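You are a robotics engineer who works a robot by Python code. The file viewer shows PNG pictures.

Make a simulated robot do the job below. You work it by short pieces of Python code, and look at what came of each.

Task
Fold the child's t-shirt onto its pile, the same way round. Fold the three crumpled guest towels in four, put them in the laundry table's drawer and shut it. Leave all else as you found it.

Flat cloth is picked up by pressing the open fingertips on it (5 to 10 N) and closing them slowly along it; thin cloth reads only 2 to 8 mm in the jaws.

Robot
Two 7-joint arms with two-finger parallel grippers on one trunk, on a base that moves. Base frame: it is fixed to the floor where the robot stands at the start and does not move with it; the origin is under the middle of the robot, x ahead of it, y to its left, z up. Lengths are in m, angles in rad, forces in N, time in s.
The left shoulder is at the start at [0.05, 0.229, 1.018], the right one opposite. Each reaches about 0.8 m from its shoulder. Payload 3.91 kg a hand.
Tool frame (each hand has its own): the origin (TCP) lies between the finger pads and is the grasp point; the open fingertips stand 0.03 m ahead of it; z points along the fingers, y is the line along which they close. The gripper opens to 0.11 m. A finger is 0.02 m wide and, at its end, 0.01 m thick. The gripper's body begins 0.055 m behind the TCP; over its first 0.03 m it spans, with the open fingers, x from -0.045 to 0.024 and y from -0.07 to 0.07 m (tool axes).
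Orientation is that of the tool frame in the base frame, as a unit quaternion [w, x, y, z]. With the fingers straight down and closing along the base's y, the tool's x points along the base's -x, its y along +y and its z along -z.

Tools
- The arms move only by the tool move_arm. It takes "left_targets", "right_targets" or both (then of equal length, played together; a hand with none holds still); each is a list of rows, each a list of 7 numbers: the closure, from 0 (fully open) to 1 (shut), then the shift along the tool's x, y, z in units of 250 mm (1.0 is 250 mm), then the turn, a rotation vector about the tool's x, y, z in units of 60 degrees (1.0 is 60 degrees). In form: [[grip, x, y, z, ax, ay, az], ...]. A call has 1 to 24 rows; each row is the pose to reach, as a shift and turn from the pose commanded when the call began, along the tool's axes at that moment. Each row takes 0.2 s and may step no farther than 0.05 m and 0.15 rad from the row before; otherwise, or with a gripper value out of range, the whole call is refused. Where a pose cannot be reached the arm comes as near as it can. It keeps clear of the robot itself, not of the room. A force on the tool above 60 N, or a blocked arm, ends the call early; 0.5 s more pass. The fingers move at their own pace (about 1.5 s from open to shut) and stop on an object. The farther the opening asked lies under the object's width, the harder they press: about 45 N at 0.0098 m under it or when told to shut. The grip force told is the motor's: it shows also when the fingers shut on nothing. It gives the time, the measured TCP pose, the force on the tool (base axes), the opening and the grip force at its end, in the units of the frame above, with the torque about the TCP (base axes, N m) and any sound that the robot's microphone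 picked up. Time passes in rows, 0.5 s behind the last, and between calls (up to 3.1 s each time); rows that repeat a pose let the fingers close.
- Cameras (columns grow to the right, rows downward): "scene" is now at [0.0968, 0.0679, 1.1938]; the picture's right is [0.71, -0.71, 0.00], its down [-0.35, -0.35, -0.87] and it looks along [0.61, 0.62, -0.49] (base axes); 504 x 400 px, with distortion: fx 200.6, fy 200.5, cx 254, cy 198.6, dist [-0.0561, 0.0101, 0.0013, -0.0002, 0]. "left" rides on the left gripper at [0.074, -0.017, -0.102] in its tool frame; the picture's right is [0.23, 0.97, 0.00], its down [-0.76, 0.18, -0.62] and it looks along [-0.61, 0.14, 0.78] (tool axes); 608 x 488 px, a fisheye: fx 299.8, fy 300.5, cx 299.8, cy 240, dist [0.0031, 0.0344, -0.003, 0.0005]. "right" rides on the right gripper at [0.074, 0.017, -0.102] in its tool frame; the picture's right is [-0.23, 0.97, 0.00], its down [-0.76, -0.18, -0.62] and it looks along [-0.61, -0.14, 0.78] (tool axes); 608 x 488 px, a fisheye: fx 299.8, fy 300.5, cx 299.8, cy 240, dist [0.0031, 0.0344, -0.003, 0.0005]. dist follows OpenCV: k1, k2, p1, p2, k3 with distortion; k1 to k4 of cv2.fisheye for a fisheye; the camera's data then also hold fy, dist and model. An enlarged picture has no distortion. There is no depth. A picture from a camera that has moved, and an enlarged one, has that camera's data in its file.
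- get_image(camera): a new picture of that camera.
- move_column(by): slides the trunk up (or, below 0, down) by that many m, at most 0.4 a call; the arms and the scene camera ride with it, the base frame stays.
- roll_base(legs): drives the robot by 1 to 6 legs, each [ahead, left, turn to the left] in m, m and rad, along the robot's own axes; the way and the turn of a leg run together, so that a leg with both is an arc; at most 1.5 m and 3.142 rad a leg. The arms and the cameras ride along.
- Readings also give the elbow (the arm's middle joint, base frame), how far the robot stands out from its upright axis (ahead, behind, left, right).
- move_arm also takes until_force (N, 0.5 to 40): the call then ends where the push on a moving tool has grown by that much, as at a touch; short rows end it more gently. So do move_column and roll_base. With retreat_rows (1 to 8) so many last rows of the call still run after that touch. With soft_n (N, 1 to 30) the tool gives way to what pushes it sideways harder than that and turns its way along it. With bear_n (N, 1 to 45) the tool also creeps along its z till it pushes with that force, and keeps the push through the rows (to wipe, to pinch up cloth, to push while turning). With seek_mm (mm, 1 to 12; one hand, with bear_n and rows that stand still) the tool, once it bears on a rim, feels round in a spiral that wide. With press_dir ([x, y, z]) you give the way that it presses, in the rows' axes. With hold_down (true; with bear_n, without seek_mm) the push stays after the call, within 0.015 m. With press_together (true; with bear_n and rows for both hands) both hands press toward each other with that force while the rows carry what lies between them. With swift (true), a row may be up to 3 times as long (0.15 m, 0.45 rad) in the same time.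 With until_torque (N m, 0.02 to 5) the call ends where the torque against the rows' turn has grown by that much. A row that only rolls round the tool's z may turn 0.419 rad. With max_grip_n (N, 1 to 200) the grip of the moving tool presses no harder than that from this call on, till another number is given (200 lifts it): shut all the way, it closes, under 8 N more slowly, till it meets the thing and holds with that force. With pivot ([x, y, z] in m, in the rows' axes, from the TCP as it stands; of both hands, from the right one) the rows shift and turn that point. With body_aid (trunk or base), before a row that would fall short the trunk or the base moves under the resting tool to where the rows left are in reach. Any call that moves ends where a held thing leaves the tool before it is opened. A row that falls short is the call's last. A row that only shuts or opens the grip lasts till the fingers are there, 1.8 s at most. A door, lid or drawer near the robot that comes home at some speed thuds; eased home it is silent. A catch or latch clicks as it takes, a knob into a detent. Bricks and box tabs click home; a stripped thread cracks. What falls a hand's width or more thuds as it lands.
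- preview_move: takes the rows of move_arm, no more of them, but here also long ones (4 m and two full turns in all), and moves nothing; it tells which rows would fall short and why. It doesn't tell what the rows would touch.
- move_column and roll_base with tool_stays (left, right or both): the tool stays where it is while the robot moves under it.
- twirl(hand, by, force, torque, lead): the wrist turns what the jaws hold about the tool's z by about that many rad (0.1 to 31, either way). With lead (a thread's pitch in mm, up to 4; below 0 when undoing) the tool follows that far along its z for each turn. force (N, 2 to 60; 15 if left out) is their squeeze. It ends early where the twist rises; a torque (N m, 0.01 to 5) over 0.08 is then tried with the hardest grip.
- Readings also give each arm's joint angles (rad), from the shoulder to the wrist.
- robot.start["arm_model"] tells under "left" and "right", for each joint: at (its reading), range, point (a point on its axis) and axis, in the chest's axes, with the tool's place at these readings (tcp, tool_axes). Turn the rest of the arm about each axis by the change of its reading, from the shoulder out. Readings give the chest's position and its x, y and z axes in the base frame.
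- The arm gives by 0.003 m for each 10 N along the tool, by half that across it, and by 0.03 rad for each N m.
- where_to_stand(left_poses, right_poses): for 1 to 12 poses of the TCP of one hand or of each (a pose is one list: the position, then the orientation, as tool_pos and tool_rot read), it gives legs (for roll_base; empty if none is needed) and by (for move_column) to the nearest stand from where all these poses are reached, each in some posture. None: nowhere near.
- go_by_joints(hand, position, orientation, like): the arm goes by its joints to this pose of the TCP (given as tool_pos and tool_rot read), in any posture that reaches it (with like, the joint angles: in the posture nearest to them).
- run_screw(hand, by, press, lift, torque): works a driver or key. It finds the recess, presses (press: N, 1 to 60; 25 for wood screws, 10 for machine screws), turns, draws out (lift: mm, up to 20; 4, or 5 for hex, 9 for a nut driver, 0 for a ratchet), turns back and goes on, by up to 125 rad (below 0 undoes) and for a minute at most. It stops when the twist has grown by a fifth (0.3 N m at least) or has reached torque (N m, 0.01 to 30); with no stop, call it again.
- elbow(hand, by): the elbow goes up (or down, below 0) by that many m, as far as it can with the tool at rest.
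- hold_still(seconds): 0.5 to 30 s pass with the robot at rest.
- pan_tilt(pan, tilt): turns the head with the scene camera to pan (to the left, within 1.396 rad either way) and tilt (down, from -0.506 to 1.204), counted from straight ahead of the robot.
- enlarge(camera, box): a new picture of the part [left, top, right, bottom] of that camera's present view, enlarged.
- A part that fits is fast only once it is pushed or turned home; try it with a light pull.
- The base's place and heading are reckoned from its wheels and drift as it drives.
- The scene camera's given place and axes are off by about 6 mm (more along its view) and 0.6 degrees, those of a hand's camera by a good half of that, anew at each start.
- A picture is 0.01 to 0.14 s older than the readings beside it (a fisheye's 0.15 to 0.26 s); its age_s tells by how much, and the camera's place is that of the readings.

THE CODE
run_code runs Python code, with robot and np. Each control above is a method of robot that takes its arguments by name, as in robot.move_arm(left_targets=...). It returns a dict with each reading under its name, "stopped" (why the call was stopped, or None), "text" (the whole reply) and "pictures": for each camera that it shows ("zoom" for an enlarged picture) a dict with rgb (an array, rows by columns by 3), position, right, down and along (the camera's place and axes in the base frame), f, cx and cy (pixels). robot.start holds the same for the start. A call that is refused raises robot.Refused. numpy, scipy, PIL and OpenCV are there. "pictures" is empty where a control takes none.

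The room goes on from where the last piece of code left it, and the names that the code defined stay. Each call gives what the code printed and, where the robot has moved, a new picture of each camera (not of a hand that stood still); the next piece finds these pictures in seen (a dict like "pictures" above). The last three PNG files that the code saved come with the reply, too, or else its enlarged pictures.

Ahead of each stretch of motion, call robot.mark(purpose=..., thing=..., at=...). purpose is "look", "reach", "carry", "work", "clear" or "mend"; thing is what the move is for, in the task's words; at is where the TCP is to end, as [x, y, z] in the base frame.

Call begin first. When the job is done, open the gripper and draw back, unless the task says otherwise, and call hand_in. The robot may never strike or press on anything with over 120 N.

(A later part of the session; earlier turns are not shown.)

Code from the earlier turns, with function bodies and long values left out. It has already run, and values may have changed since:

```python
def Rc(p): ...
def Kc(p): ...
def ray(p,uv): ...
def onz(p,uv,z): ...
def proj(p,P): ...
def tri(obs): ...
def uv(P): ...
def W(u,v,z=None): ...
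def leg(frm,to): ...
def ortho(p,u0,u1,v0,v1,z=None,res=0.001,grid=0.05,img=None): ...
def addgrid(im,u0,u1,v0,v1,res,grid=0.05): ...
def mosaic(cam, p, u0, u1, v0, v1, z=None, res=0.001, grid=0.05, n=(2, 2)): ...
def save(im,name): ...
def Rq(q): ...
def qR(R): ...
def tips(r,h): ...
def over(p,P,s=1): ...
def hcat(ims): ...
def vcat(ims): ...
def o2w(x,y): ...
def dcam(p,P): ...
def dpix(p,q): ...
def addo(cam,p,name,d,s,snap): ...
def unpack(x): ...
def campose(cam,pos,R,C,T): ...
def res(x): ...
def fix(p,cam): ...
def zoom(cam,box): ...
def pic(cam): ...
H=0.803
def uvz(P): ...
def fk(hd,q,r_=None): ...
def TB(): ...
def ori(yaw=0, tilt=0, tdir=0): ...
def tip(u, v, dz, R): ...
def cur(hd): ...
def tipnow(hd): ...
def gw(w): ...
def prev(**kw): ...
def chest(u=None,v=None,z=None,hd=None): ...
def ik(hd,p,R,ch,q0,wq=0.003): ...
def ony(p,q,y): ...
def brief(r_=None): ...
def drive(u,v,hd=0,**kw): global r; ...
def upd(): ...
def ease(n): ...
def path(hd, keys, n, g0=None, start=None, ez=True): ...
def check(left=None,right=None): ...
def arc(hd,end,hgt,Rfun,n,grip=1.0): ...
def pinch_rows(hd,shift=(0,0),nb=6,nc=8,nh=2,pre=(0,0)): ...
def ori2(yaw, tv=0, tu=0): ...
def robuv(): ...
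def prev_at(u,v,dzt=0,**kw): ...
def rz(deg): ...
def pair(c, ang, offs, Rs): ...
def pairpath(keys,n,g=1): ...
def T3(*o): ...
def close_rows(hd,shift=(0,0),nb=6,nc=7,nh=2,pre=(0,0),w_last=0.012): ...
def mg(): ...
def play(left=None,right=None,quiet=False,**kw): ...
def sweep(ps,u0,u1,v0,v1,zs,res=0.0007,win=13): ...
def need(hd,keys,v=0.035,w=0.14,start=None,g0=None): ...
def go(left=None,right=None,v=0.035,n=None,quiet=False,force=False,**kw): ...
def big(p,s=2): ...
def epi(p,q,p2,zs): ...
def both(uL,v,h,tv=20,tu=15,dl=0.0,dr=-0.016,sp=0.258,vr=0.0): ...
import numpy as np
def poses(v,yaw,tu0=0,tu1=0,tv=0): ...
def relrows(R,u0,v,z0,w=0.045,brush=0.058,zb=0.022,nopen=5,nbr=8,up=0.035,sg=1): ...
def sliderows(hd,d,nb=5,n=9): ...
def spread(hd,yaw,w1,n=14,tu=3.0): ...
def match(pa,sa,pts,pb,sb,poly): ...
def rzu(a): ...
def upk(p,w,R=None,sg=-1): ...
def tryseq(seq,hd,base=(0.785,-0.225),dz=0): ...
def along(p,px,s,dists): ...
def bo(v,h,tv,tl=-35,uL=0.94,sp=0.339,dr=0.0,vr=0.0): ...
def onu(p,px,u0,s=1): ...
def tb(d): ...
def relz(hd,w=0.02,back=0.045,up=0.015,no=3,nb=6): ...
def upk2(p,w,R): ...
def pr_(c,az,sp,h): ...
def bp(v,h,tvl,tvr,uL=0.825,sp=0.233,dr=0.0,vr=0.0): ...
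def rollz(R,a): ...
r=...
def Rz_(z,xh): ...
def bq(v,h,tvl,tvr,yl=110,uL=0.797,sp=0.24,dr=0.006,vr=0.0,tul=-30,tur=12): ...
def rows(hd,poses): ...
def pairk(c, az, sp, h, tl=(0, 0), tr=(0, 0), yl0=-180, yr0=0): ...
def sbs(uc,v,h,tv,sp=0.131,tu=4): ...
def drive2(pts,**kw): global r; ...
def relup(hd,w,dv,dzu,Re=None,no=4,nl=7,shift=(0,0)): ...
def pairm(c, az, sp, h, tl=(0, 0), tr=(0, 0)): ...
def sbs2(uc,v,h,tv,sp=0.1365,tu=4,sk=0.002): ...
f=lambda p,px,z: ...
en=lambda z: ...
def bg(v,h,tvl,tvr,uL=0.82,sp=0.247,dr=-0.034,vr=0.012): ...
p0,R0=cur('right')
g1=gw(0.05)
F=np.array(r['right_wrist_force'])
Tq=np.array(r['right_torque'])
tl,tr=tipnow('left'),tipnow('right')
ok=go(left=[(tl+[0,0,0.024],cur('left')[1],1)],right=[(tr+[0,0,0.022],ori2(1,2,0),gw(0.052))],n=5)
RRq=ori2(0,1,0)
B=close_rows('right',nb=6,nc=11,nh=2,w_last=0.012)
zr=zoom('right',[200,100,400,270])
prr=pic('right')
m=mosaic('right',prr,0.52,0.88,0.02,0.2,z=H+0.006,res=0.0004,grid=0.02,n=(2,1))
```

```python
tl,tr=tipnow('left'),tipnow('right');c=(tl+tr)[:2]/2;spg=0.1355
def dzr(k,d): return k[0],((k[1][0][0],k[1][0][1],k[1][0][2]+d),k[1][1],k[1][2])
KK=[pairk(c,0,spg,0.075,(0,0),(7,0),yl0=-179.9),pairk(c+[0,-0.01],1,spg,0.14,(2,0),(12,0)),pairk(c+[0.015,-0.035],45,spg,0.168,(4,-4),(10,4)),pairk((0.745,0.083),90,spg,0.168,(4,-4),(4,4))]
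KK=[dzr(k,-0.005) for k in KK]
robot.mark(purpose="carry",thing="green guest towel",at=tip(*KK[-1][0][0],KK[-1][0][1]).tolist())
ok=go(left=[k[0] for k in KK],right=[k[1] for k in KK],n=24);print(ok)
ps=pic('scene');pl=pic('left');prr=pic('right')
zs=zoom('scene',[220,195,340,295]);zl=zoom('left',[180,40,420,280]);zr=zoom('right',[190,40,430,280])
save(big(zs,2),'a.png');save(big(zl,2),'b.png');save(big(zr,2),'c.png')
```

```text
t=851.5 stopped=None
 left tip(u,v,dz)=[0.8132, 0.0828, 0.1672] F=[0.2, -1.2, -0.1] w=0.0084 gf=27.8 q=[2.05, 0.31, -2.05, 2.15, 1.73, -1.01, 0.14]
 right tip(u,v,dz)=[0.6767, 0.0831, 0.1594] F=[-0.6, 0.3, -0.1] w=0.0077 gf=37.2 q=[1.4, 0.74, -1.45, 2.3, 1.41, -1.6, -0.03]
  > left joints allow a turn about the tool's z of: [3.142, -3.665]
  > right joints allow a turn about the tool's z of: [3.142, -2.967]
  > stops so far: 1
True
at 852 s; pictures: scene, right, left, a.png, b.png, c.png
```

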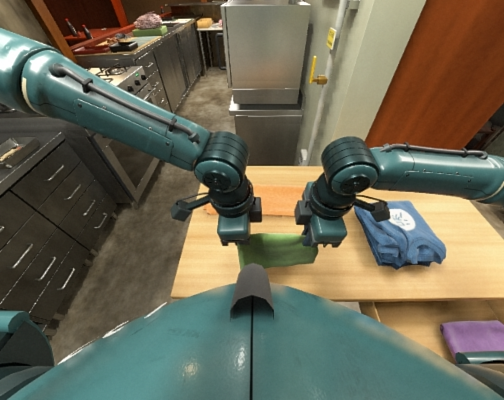

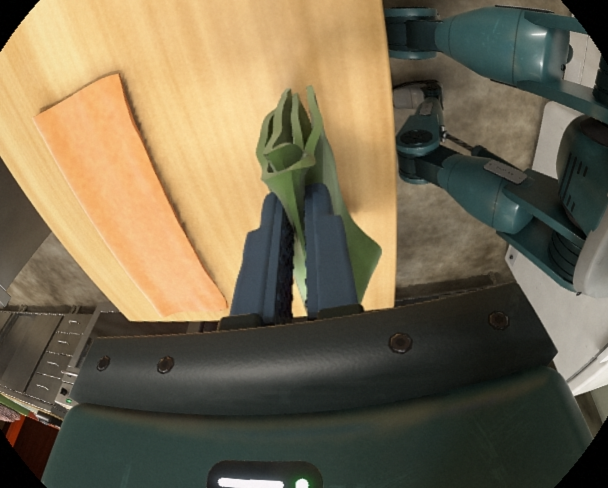

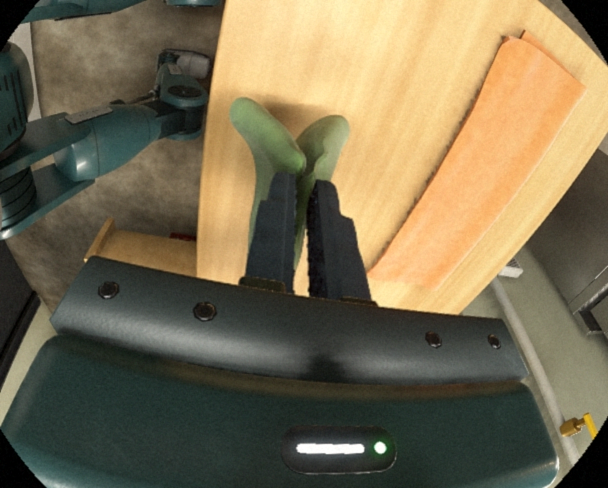

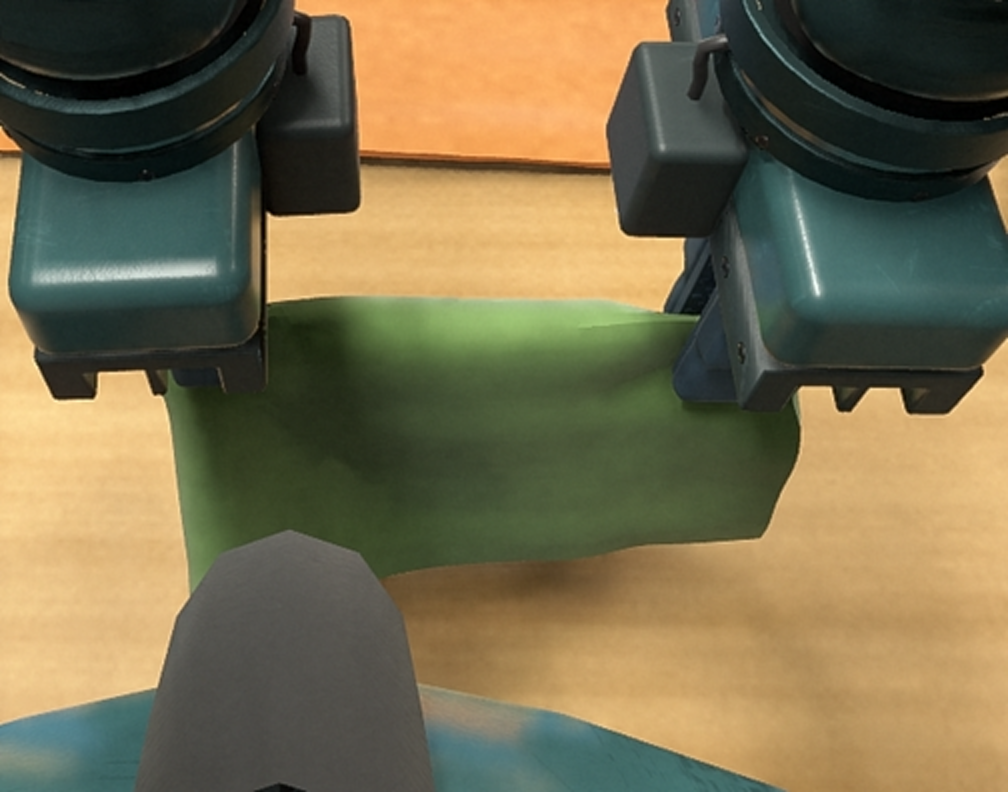

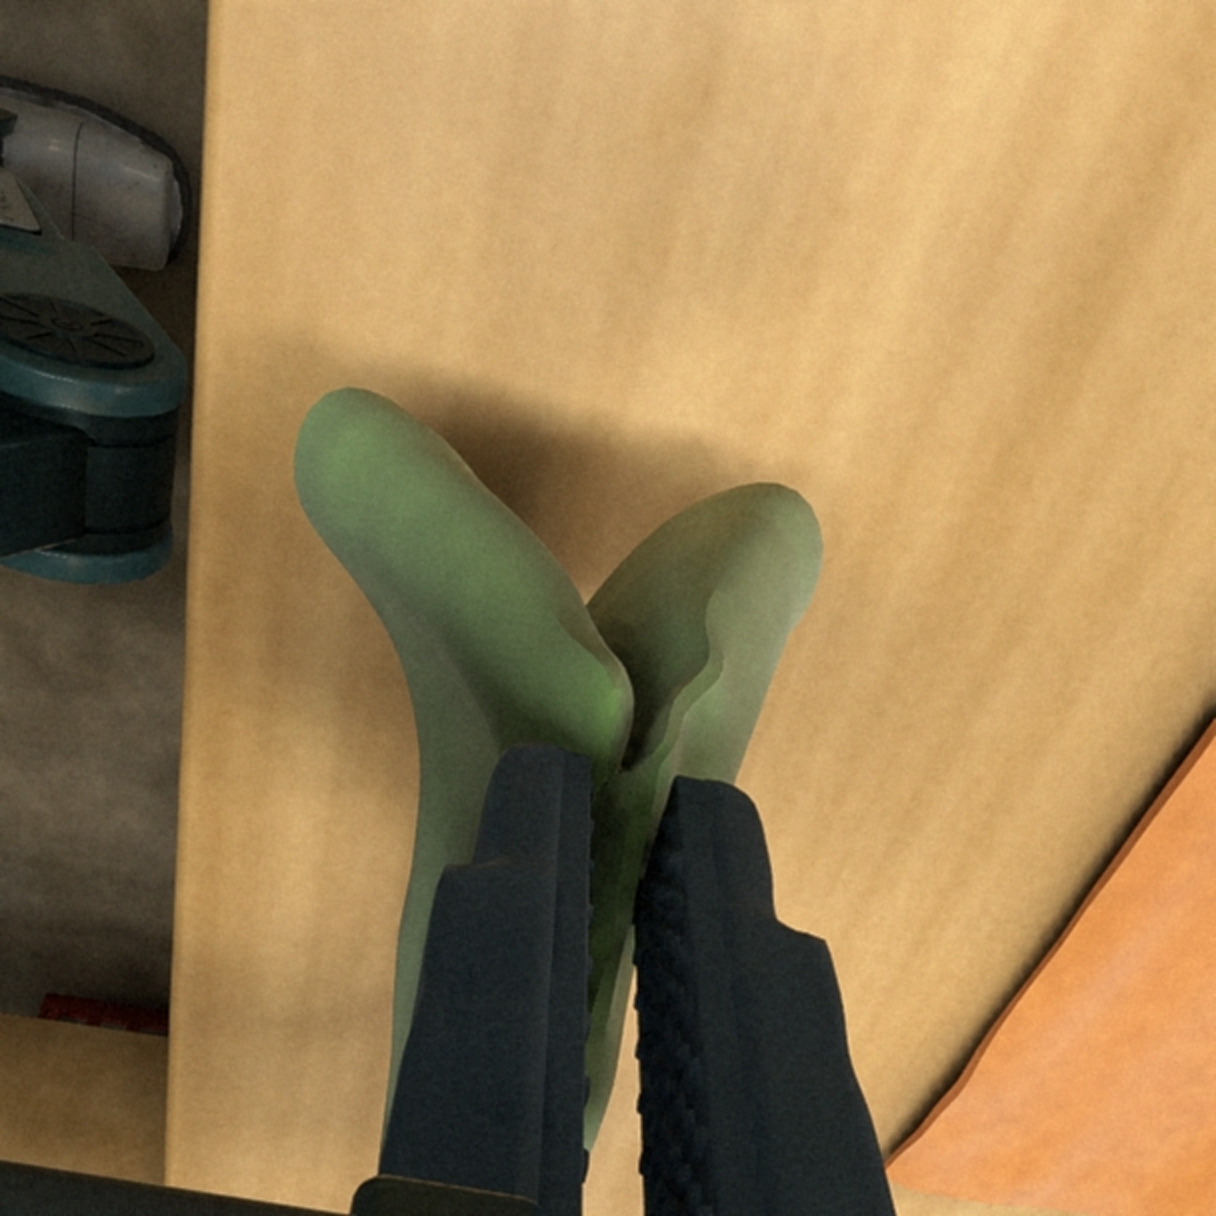

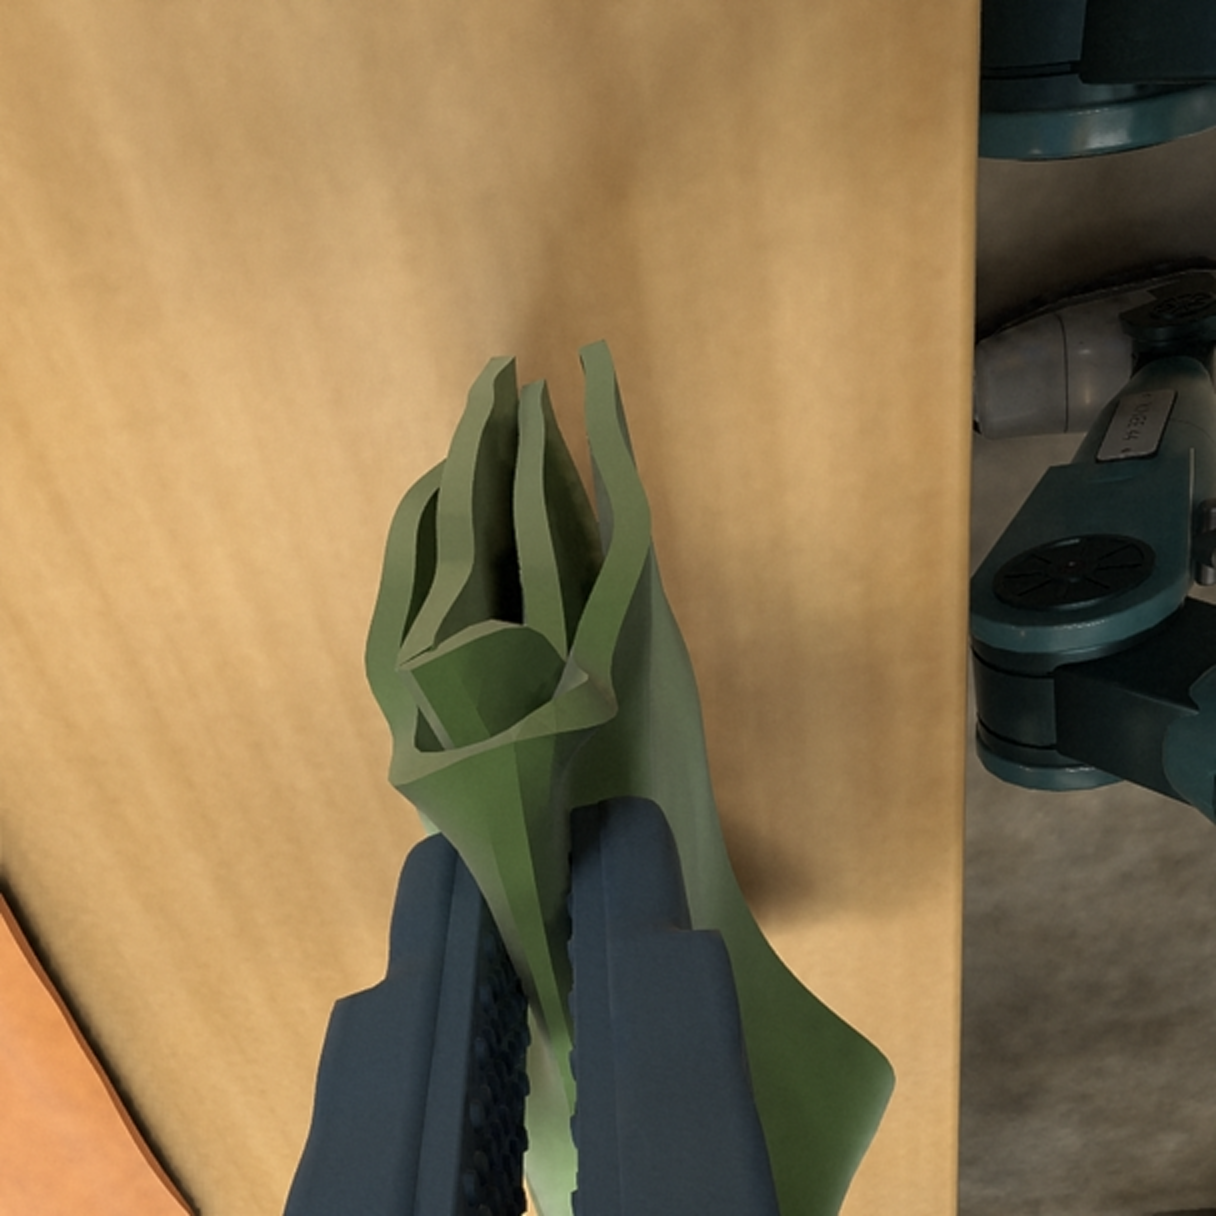

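```python
robot.mark(purpose="carry",thing="green guest towel",at=W(0.29,-0.185,H+0.195).tolist())
drive2([(0.75,-0.495),(0.405,-0.509)]);brief()
ps=pic('scene');pl=pic('left');prr=pic('right')
m=mosaic('left',pl,0.2,0.52,-0.26,0.02,z=H-0.0485,res=0.0004,grid=0.02,n=(2,2))
m2=mosaic('right',prr,0.2,0.52,-0.26,0.02,z=H-0.115,res=0.0004,grid=0.02,n=(2,2));save(hcat([m,m2]),'b.png')
```

```text
robot [[ 0.4027 -0.5141]] -0.0054 None
t=856.8 stopped=None
 left tip(u,v,dz)=[0.4273, -0.1814, 0.1672] F=[0.2, -1.2, -0.6] w=0.0084 gf=27.5 q=[2.05, 0.31, -2.04, 2.15, 1.73, -1.01, 0.14]
 right tip(u,v,dz)=[0.2915, -0.1825, 0.1592] F=[-0.6, 0.8, -0.1] w=0.0077 gf=37.5 q=[1.4, 0.74, -1.45, 2.3, 1.41, -1.6, -0.03]
  > stops so far: 1
at 858 s; pictures: scene, right, left, b.png
```

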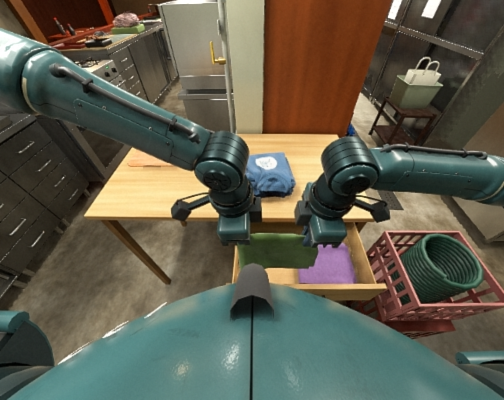

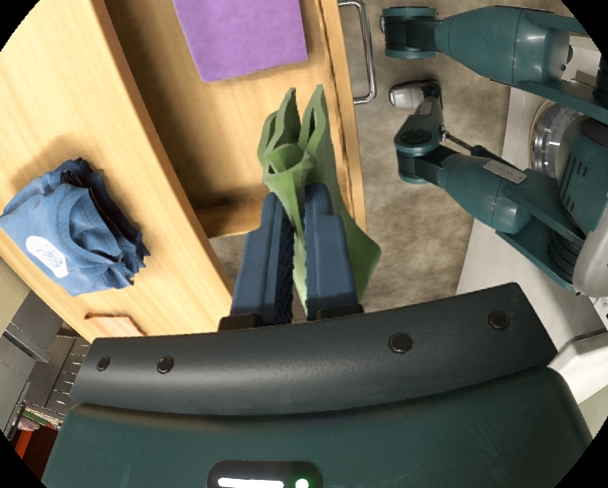

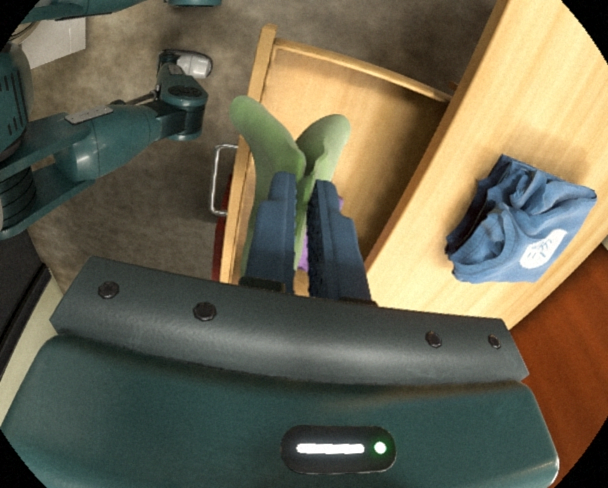

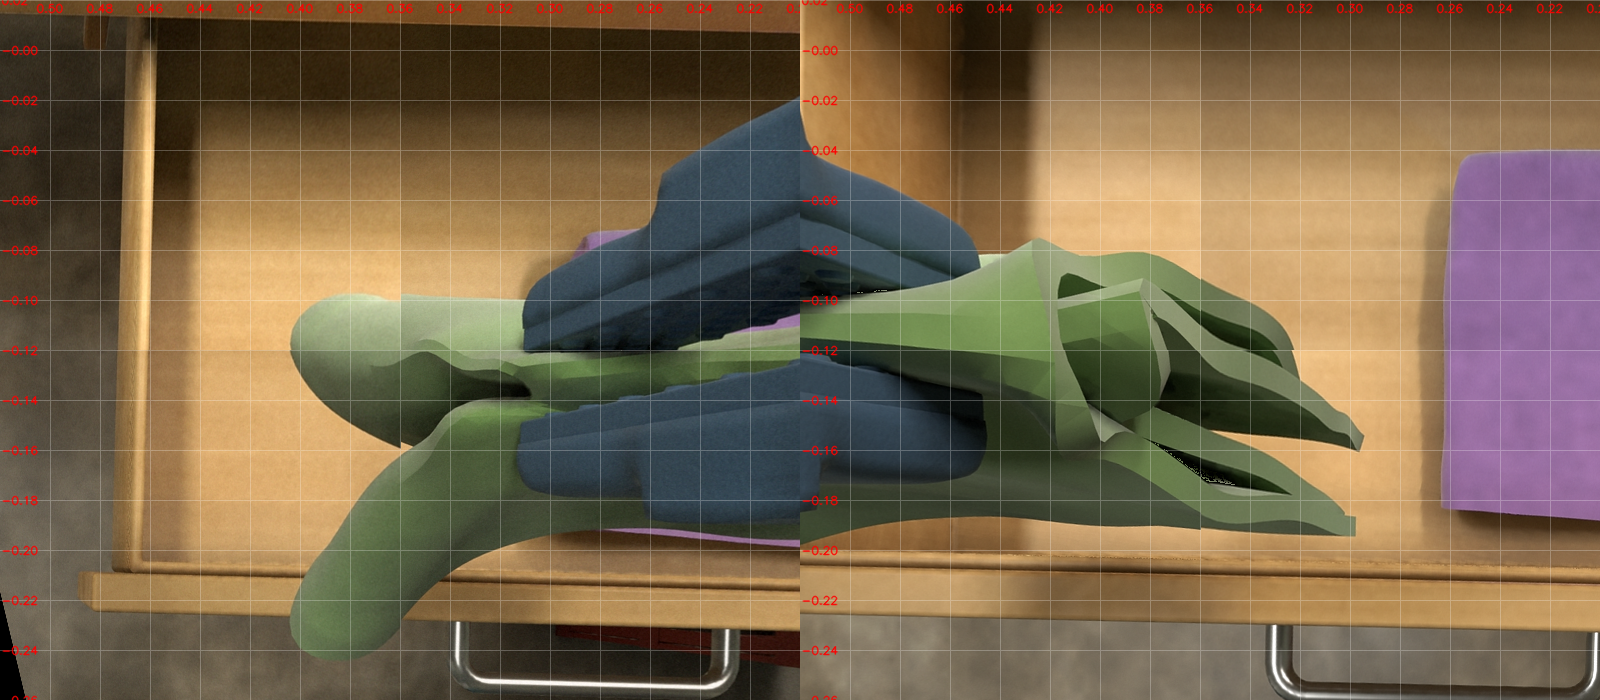

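```python
import inspect
brief()
ps=pic('scene');pl=pic('left');pr=pic('right')
from PIL import Image
Image.fromarray(ps['rgb']).resize((1008,800),Image.LANCZOS).save('a.png')
Image.fromarray(np.hstack([pl['rgb'],pr['rgb']])).save('b.png')
```

```text
t=856.8 stopped=None
 left tip(u,v,dz)=[0.4273, -0.1814, 0.1672] F=[0.2, -1.2, -0.6] w=0.0084 gf=27.5 q=[2.05, 0.31, -2.04, 2.15, 1.73, -1.01, 0.14]
 right tip(u,v,dz)=[0.2915, -0.1825, 0.1592] F=[-0.6, 0.8, -0.1] w=0.0077 gf=37.5 q=[1.4, 0.74, -1.45, 2.3, 1.41, -1.6, -0.03]
  > stops so far: 1
(left=None, right=None, v=0.035, n=None, quiet=False, force=False, **kw)
at 859 s; pictures: a.png, b.png
```

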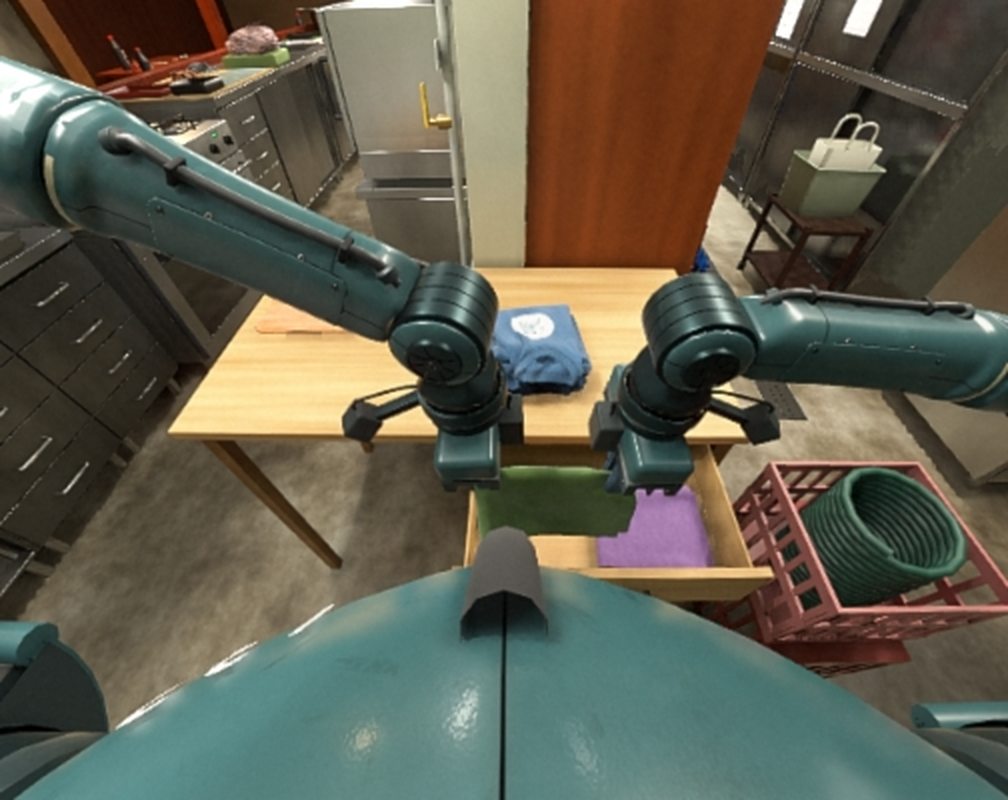

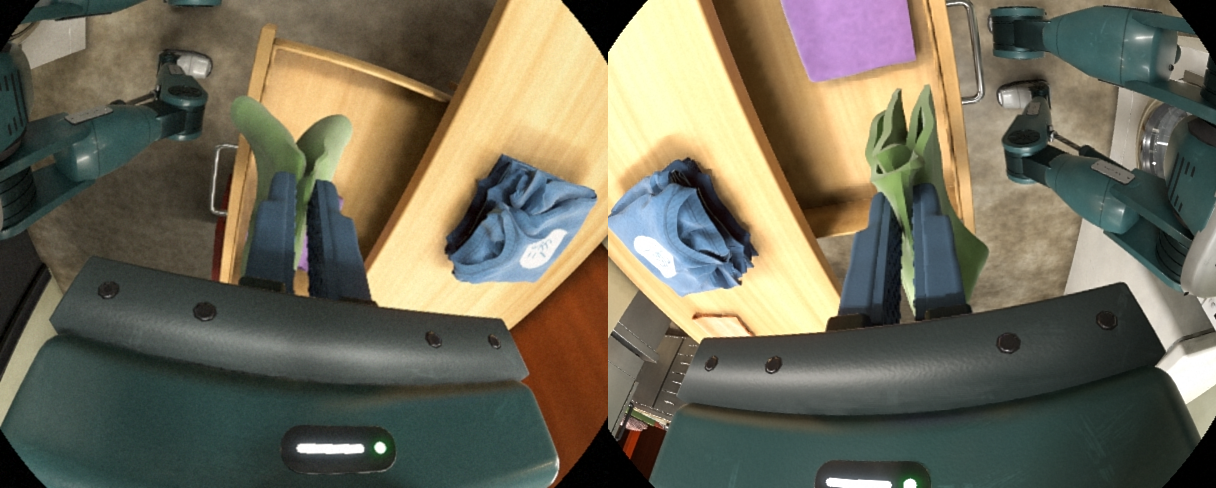

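```python
z1=zoom('right',[220,60,400,240]);z2=zoom('left',[200,70,380,250]);z3=zoom('scene',[225,215,335,290])
save(hcat([z1['rgb'],z2['rgb']]),'a.png');save(z3['rgb'],'b.png')
print(z1['rgb'].shape)
```

```text
(608, 608, 3)
at 859 s; pictures: a.png, b.png
```

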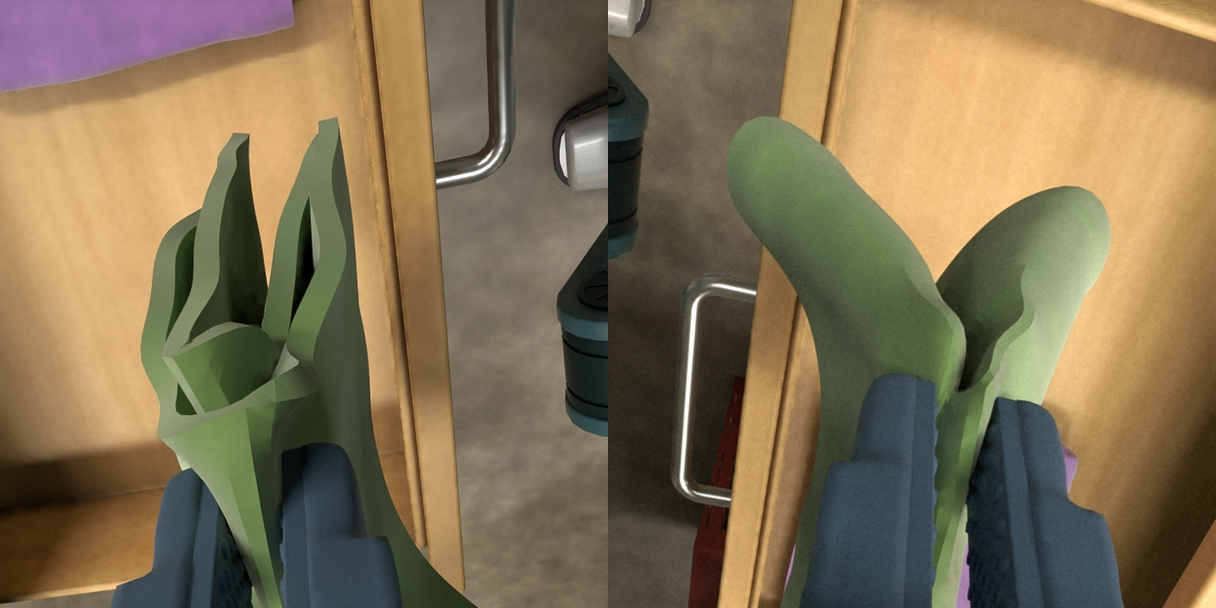

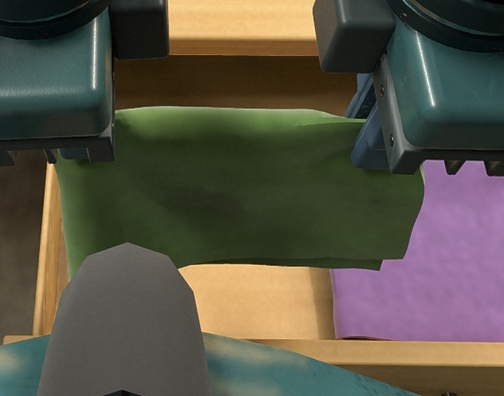

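```python
uc=0.357
K1=[dzr(sbs2(uc,-0.245,0.125,-8),-0.005),dzr(sbs2(uc,-0.277,0.08,-16),-0.005)]
print(robot.preview_move(left_targets=rows('left',path('left',[k[0] for k in K1],8)),right_targets=rows('right',path('right',[k[1] for k in K1],8)))['text'])
robot.mark(purpose='carry',thing='green guest towel',at=W(uc,-0.277,H+0.11).tolist())
go(left=[k[0] for k in K1],right=[k[1] for k in K1],n=9)
z1=zoom('right',[200,40,420,260]);z2=zoom('left',[180,40,400,260])
save(hcat([z1['rgb'],z2['rgb']]),'a.png')
```

```text
every row is in reach
t=861.4 stopped=None
 left tip(u,v,dz)=[0.4245, -0.2763, 0.0792] F=[0.5, -1.3, -0.4] w=0.0080 gf=26.8 q=[1.77, 0.25, -2.13, 2.14, 1.78, -0.92, 0.12]
 right tip(u,v,dz)=[0.2888, -0.2778, 0.0751] F=[0.0, 0.5, 0.2] w=0.0077 gf=37.6 q=[1.16, 0.76, -1.57, 2.3, 1.44, -1.5, -0.06]
  > left joints allow a turn about the tool's z of: [3.142, -3.665]
  > right joints allow a turn about the tool's z of: [3.142, -2.967]
  > stops so far: 1
at 861 s; pictures: scene, right, left, a.png
```

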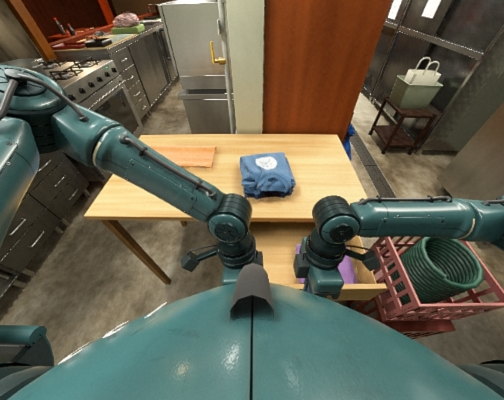

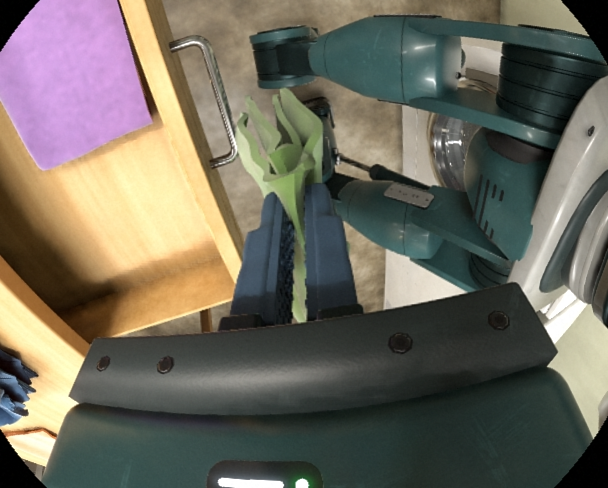

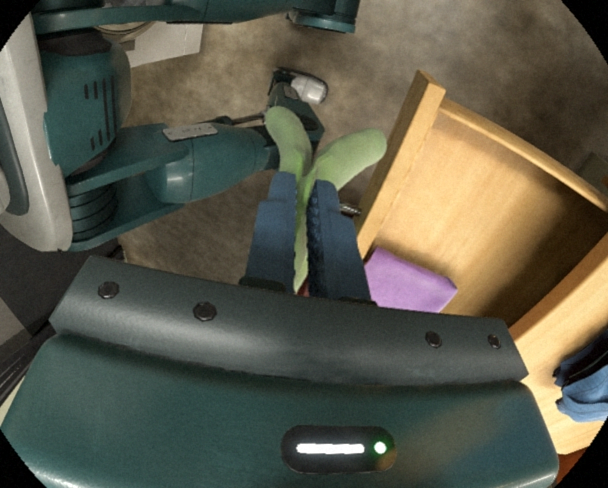

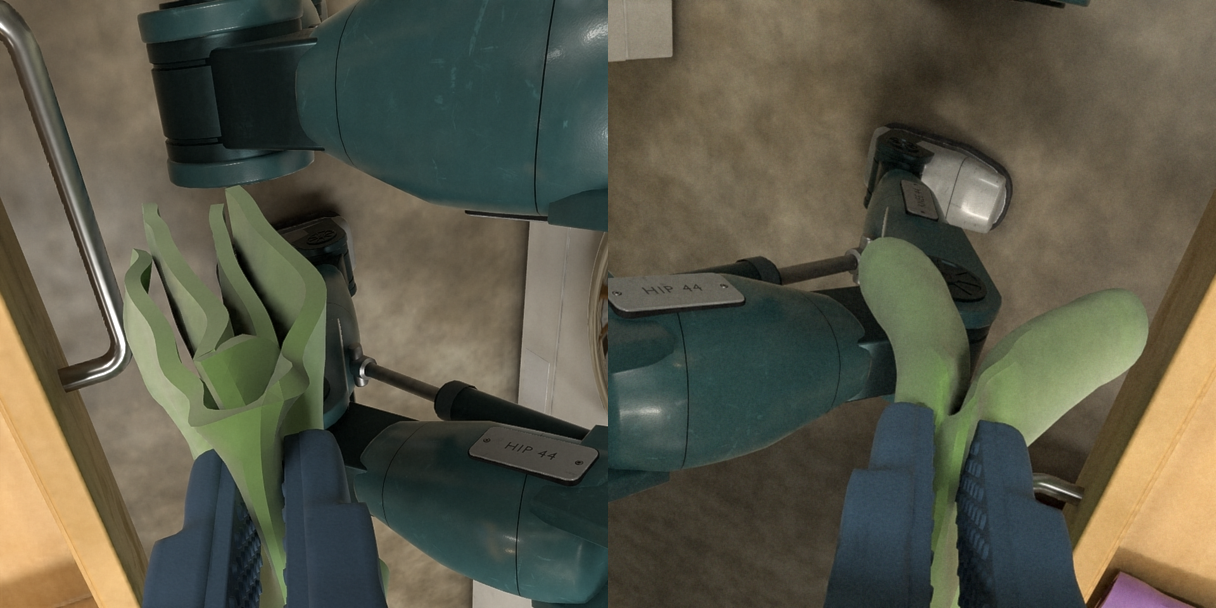

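```python
z1=zoom('right',[228,85,308,165])
save(z1['rgb'],'a.png')
```

```text
at 864 s; pictures: a.png
```

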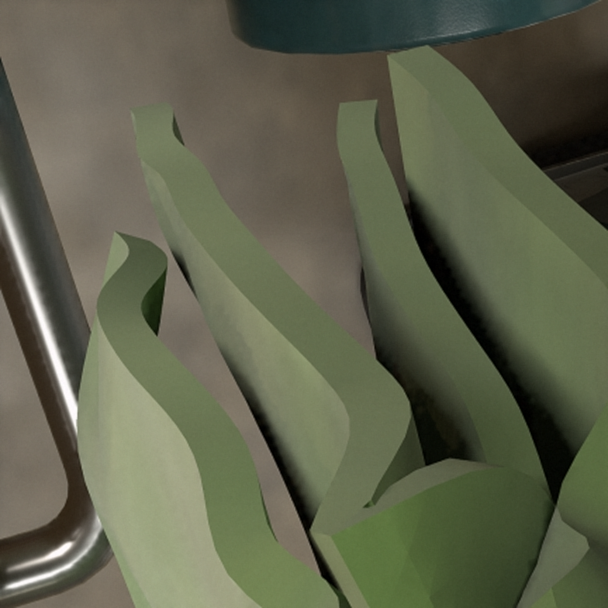

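```python
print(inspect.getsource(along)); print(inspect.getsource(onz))
pl=pic('left')
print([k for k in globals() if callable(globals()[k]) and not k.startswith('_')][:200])
```

```text
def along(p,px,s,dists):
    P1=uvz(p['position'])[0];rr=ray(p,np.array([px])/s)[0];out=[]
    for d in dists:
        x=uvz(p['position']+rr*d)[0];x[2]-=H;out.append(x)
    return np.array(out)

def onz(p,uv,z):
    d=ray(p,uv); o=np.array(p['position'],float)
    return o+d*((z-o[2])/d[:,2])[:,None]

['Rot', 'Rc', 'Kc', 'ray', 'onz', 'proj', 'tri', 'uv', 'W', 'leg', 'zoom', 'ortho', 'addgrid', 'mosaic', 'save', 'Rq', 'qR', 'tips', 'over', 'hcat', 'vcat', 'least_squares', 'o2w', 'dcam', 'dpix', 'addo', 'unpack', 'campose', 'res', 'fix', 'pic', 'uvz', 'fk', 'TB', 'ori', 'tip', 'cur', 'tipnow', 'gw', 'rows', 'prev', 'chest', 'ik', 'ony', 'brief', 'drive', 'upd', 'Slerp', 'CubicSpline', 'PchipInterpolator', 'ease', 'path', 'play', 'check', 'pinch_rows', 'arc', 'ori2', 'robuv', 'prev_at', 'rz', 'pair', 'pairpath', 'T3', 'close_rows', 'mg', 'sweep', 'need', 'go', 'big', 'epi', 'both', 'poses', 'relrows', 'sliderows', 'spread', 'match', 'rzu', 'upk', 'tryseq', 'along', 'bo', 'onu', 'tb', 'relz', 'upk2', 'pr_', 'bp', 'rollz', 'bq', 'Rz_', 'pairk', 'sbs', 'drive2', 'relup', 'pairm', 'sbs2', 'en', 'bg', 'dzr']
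at 864 s; pictures: none, as the robot has not moved
```

```python
for px in [(384,138),(275,110)]:
    A=along(pl,px,1,np.arange(0.15,0.3,0.01));d=np.linalg.norm(A-tipnow('left'),axis=1)
    for a_,d_ in zip(A,d):
        if 0.095<d_<0.14: print(px,np.round(a_,3),round(d_,3))
```

```text
(384, 138) [ 0.433 -0.241 -0.016] 0.102
(384, 138) [ 0.43  -0.241 -0.026] 0.111
(384, 138) [ 0.427 -0.24  -0.035] 0.12
(384, 138) [ 0.424 -0.239 -0.045] 0.129
(384, 138) [ 0.421 -0.239 -0.054] 0.139
(275, 110) [ 0.431 -0.324 -0.006] 0.098
(275, 110) [ 0.428 -0.327 -0.015] 0.107
(275, 110) [ 0.425 -0.33  -0.024] 0.116
(275, 110) [ 0.422 -0.333 -0.033] 0.126
(275, 110) [ 0.419 -0.336 -0.042] 0.135
at 864 s; pictures: none, as the robot has not moved
```

```python
KK=[dzr(sbs2(uc,-0.268,0.05,-13),-0.004),dzr(sbs2(uc,-0.215,0.027,-12),-0.003),dzr(sbs2(uc,-0.155,-0.02,-12),-0.002),sbs2(uc,-0.10,-0.058,-3),sbs2(uc,-0.068,-0.098,13)]
robot.mark(purpose='carry',thing='green guest towel',at=tip(uc+0.068,-0.068,-0.098,ori2(-90,13,-4)).tolist())
go(left=[k[0] for k in KK],right=[k[1] for k in KK],n=19)
```

```text
t=868.2 stopped=None
 left tip(u,v,dz)=[0.4241, -0.0672, -0.0982] F=[-0.1, -0.4, -0.1] w=0.0077 gf=25.1 q=[1.31, 0.17, -2.17, 1.44, 1.06, -0.83, 0.05]
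 right tip(u,v,dz)=[0.2873, -0.0708, -0.099] F=[-0.3, -0.1, 0.2] w=0.0073 gf=38.3 q=[0.98, 0.56, -1.7, 1.6, 0.81, -1.04, -0.28]
  > left joints allow a turn about the tool's z of: [3.142, -3.84]
  > right joints allow a turn about the tool's z of: [4.189, -3.142]
  > stops so far: 1
at 868 s; pictures: scene, right, left
```

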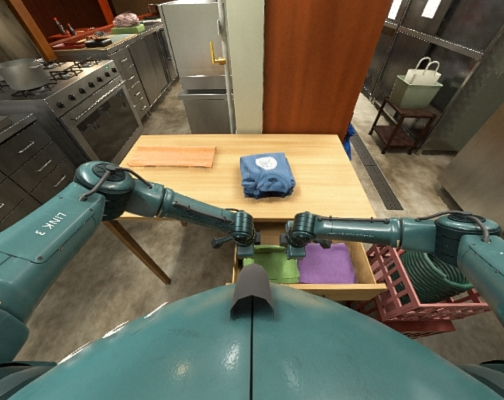

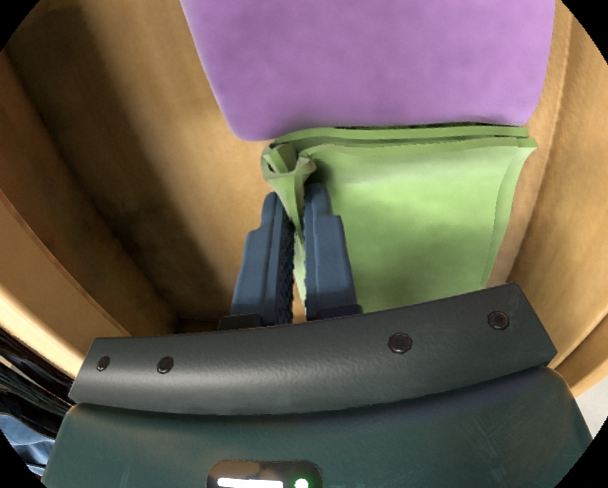

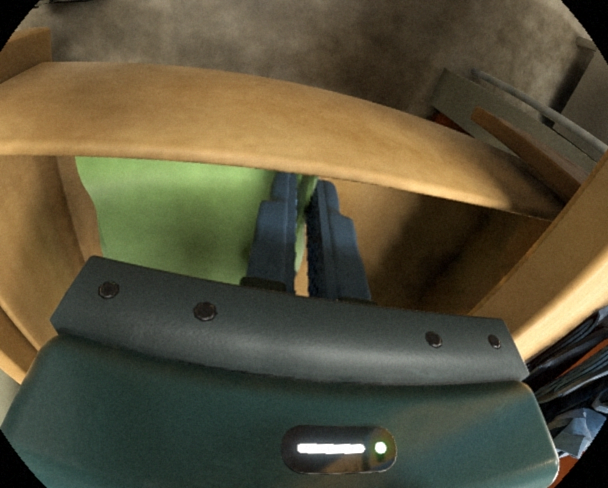

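```python
A=relup('left',0.04,(0,-0.03),0.16,shift=(0,0.003));B=relup('right',0.04,(0,-0.03),0.16,shift=(0,0.003))
if check(A,B):
    robot.mark(purpose='clear',thing='green guest towel',at=A[-1][0].tolist())
    play(A,B)
```

```text
every row is in reach
t=876.5 stopped=None
 left tip(u,v,dz)=[0.4249, -0.0952, 0.0624] F=[0.0, -0.5, -0.3] w=0.0403 gf=0.0 q=[1.65, 0.31, -2.04, 1.89, 1.25, -1.06, 0.13]
 right tip(u,v,dz)=[0.2869, -0.098, 0.0611] F=[-0.2, -0.5, 0.1] w=0.0395 gf=0.0 q=[1.22, 0.71, -1.58, 2.05, 1.02, -1.37, -0.19]
  > left joints allow a turn about the tool's z of: [3.142, -3.84]
  > right joints allow a turn about the tool's z of: [4.014, -2.967]
  > stops so far: 1
at 876 s; pictures: scene, right, left
```

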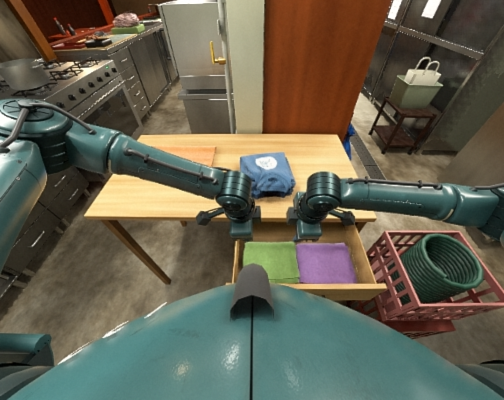

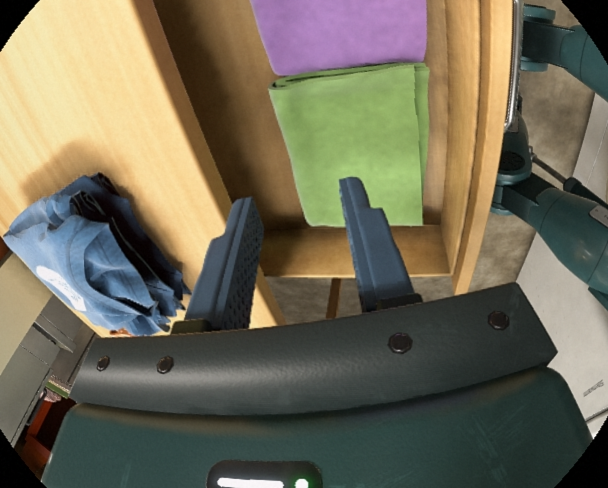

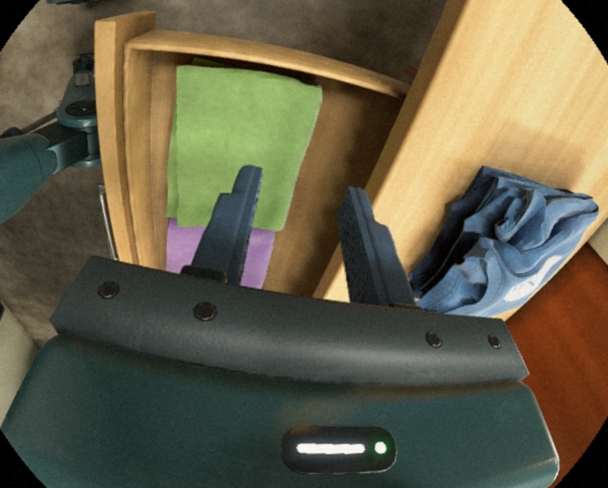

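```python
pr=pic('right');ps=pic('scene')
m1=mosaic('right',pr,0.2,0.5,-0.24,0.0,z=H-0.113,res=0.0005)
m2=mosaic('scene',ps,0.0,0.5,-0.24,0.0,z=H-0.113,res=0.0008)
save(hcat([m1,m2]),'a.png')
m3=mosaic('scene',ps,0.5,1.05,0.15,0.55,z=H+0.005,res=0.0008)
save(m3,'b.png')
z=zoom('right',[255,40,445,150]);save(z['rgb'],'c.png')
```

```text
at 876 s; pictures: a.png, b.png, c.png
```

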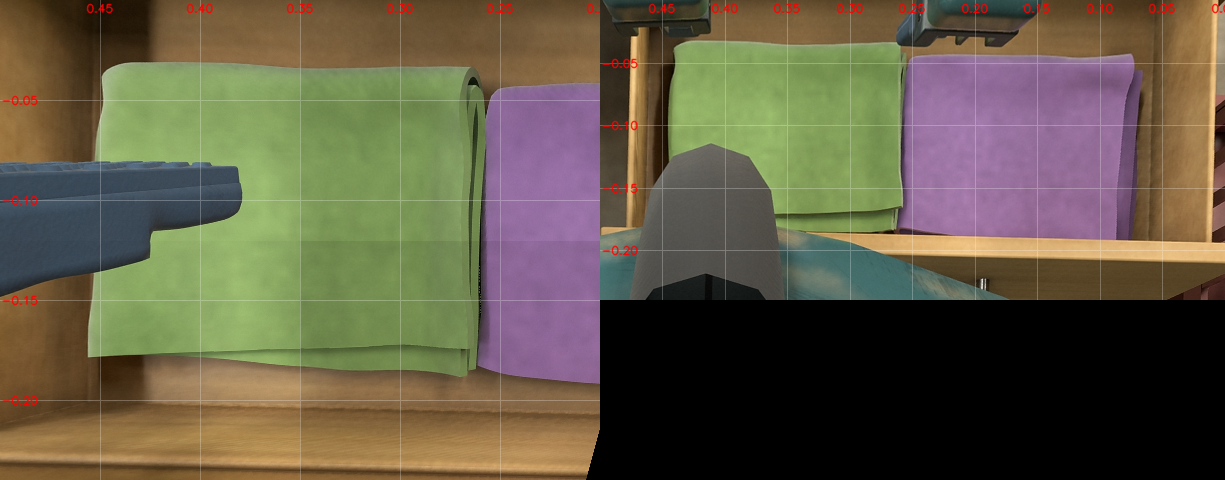

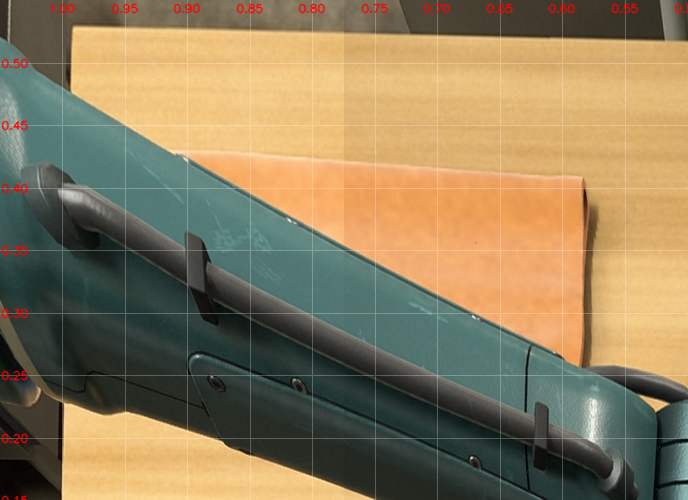

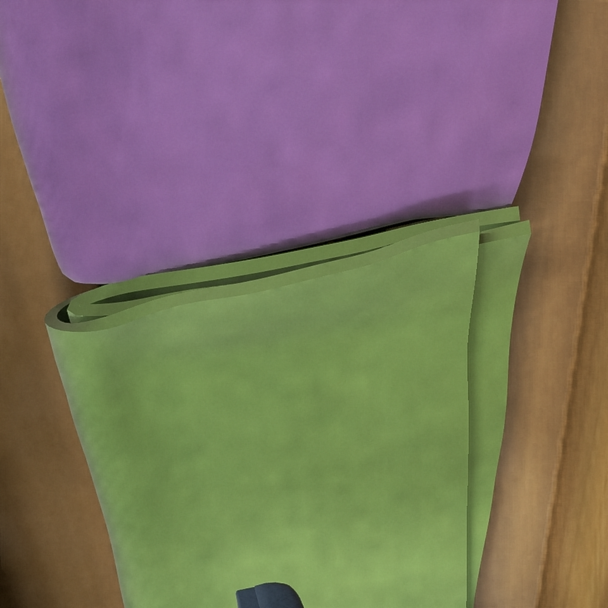

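```python
def tryboth(Ks,base,dz=0):
    ru=robuv();f=lambda k:(tip(k[0][0]-(base[0]-ru[0]),k[0][1]-(base[1]-ru[1]),k[0][2]-dz,k[1]),k[1],1.0)
    return robot.preview_move(left_targets=rows('left',[f(k[0]) for k in Ks]),right_targets=rows('right',[f(k[1]) for k in Ks]))['text']
ru=robuv();print(ru,r['trunk travel'] if 'trunk travel' in r else [k for k in r])
for base in [(0.79,-0.215),(0.79,-0.246)]:
  for c in [(0.775,0.335),(0.74,0.25),(0.71,0.17)]:
    Ks=[pairk((base[0]-0.05,base[1]+0.42),60,0.15,0.15),pairk((base[0]-0.05,base[1]+0.44),30,0.15,0.15,(4,0),(-4,0)),pairk((c[0],c[1]),0,0.12,0.12,(-6,0),(6,0),yl0=-179.9),pairk(c,0,0.105,0.0,(-6,0),(6,0),yl0=-179.9),pairk(c,0,0.105,0.2,(-6,0),(6,0),yl0=-179.9)]
    print(base,c,tryboth(Ks,base))
```

```text
[ 0.4025 -0.5141] ['stopped', 'text', 't', 'left_tool_pos', 'left_tool_rot', 'left_wrist_force', 'left_torque', 'left_gripper_width', 'left_finger_force', 'left_joint angles', 'left_elbow', 'right_tool_pos', 'right_tool_rot', 'right_wrist_force', 'right_torque', 'right_gripper_width', 'right_finger_force', 'right_joint angles', 'right_elbow', "left joints allow a turn about the tool's z of", "right joints allow a turn about the tool's z of", 'trunk travel left (down, up)', 'robot x, y, heading', 'stands out', 'chest position', 'chest axes', 'head pan, tilt', 'stops so far', 'pictures']
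(0.79, -0.215) (0.775, 0.335) left hand would fall short: row 3, 4, 5 (row 3: the arm is stretched; short by 0.018 m and 0.087 rad; no clear posture reaches the last pose from here; it does with the base 0.1 m ahead and 0.0 to the left; it does with the tool turned by [0.209, -0.471, 0.0] rad about the base axes; with body_aid the robot looks for a place from which the rows are in reach)
right hand would fall short: row 3, 5 (row 3: the arm would meet the other arm; short by 0.008 m and 0.035 rad; another posture of the arm reaches the last pose; with body_aid the robot looks for a place from which the rows are in reach)
(0.79, -0.215) (0.74, 0.25) every row is in reach
(0.79, -0.215) (0.71, 0.17) every row is in reach
(0.79, -0.246) (0.775, 0.335) left hand would fall short: row 3, 4, 5 (row 3: the arm is stretched; short by 0.044 m and 0.175 rad; no clear posture reaches the last pose from here; it does with the base 0.1 m ahead and 0.0 to the left; it does with the tool turned by [0.209, -0.471, 0.0] rad about the base axes; with body_aid the robot looks for a place from which the rows are in reach)
right hand would fall short: row 3, 5 (row 3: the arm would meet the other arm; short by 0.022 m and 0.07 rad; another posture of the arm reaches the last pose; with body_aid the robot looks for a place from which the rows are in reach)
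(0.79, -0.246) (0.74, 0.25) left hand would fall short: row 4 (row 4: joint 2 at its end (1 is at the shoulder); short by 0.011 m and 0.0 rad; another posture of the arm reaches the last pose; with body_aid the robot looks for a place from which the rows are in reach)
(0.79, -0.246) (0.71, 0.17) every row is in reach
at 876 s; pictures: scene
```

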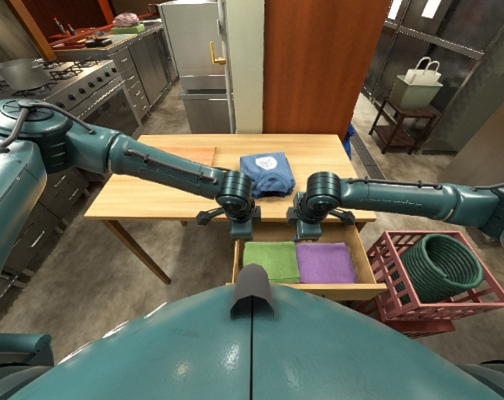

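```python
print(r['left_elbow'],r['right_elbow'],r['stands out'])
robot.mark(purpose='reach',thing='orange guest towel',at=W(0.81,0.17,H+0.09).tolist())
drive2([(0.75,-0.495),(0.79,-0.246)])
brief()
ps=pic('scene')
m3=mosaic('scene',ps,0.45,1.05,0.0,0.55,z=H+0.008,res=0.0006)
save(m3,'b.png')
```

```text
[0.2571, 0.9671, 1.2108] [0.4889, 0.277, 1.1111] [0.45, 0.3, 0.37, 0.48]
robot [[ 0.8008 -0.2467]] 0.0056 None
t=881.8 stopped=None
 left tip(u,v,dz)=[0.8212, 0.1728, 0.0615] F=[0.3, -0.4, -0.3] w=0.0403 gf=0.2 q=[1.65, 0.31, -2.04, 1.89, 1.25, -1.06, 0.12]
 right tip(u,v,dz)=[0.6836, 0.1704, 0.0604] F=[-0.1, -0.6, 0.0] w=0.0395 gf=0.0 q=[1.22, 0.71, -1.58, 2.04, 1.02, -1.37, -0.19]
  > stops so far: 1
at 882 s; pictures: scene, right, left, b.png
```

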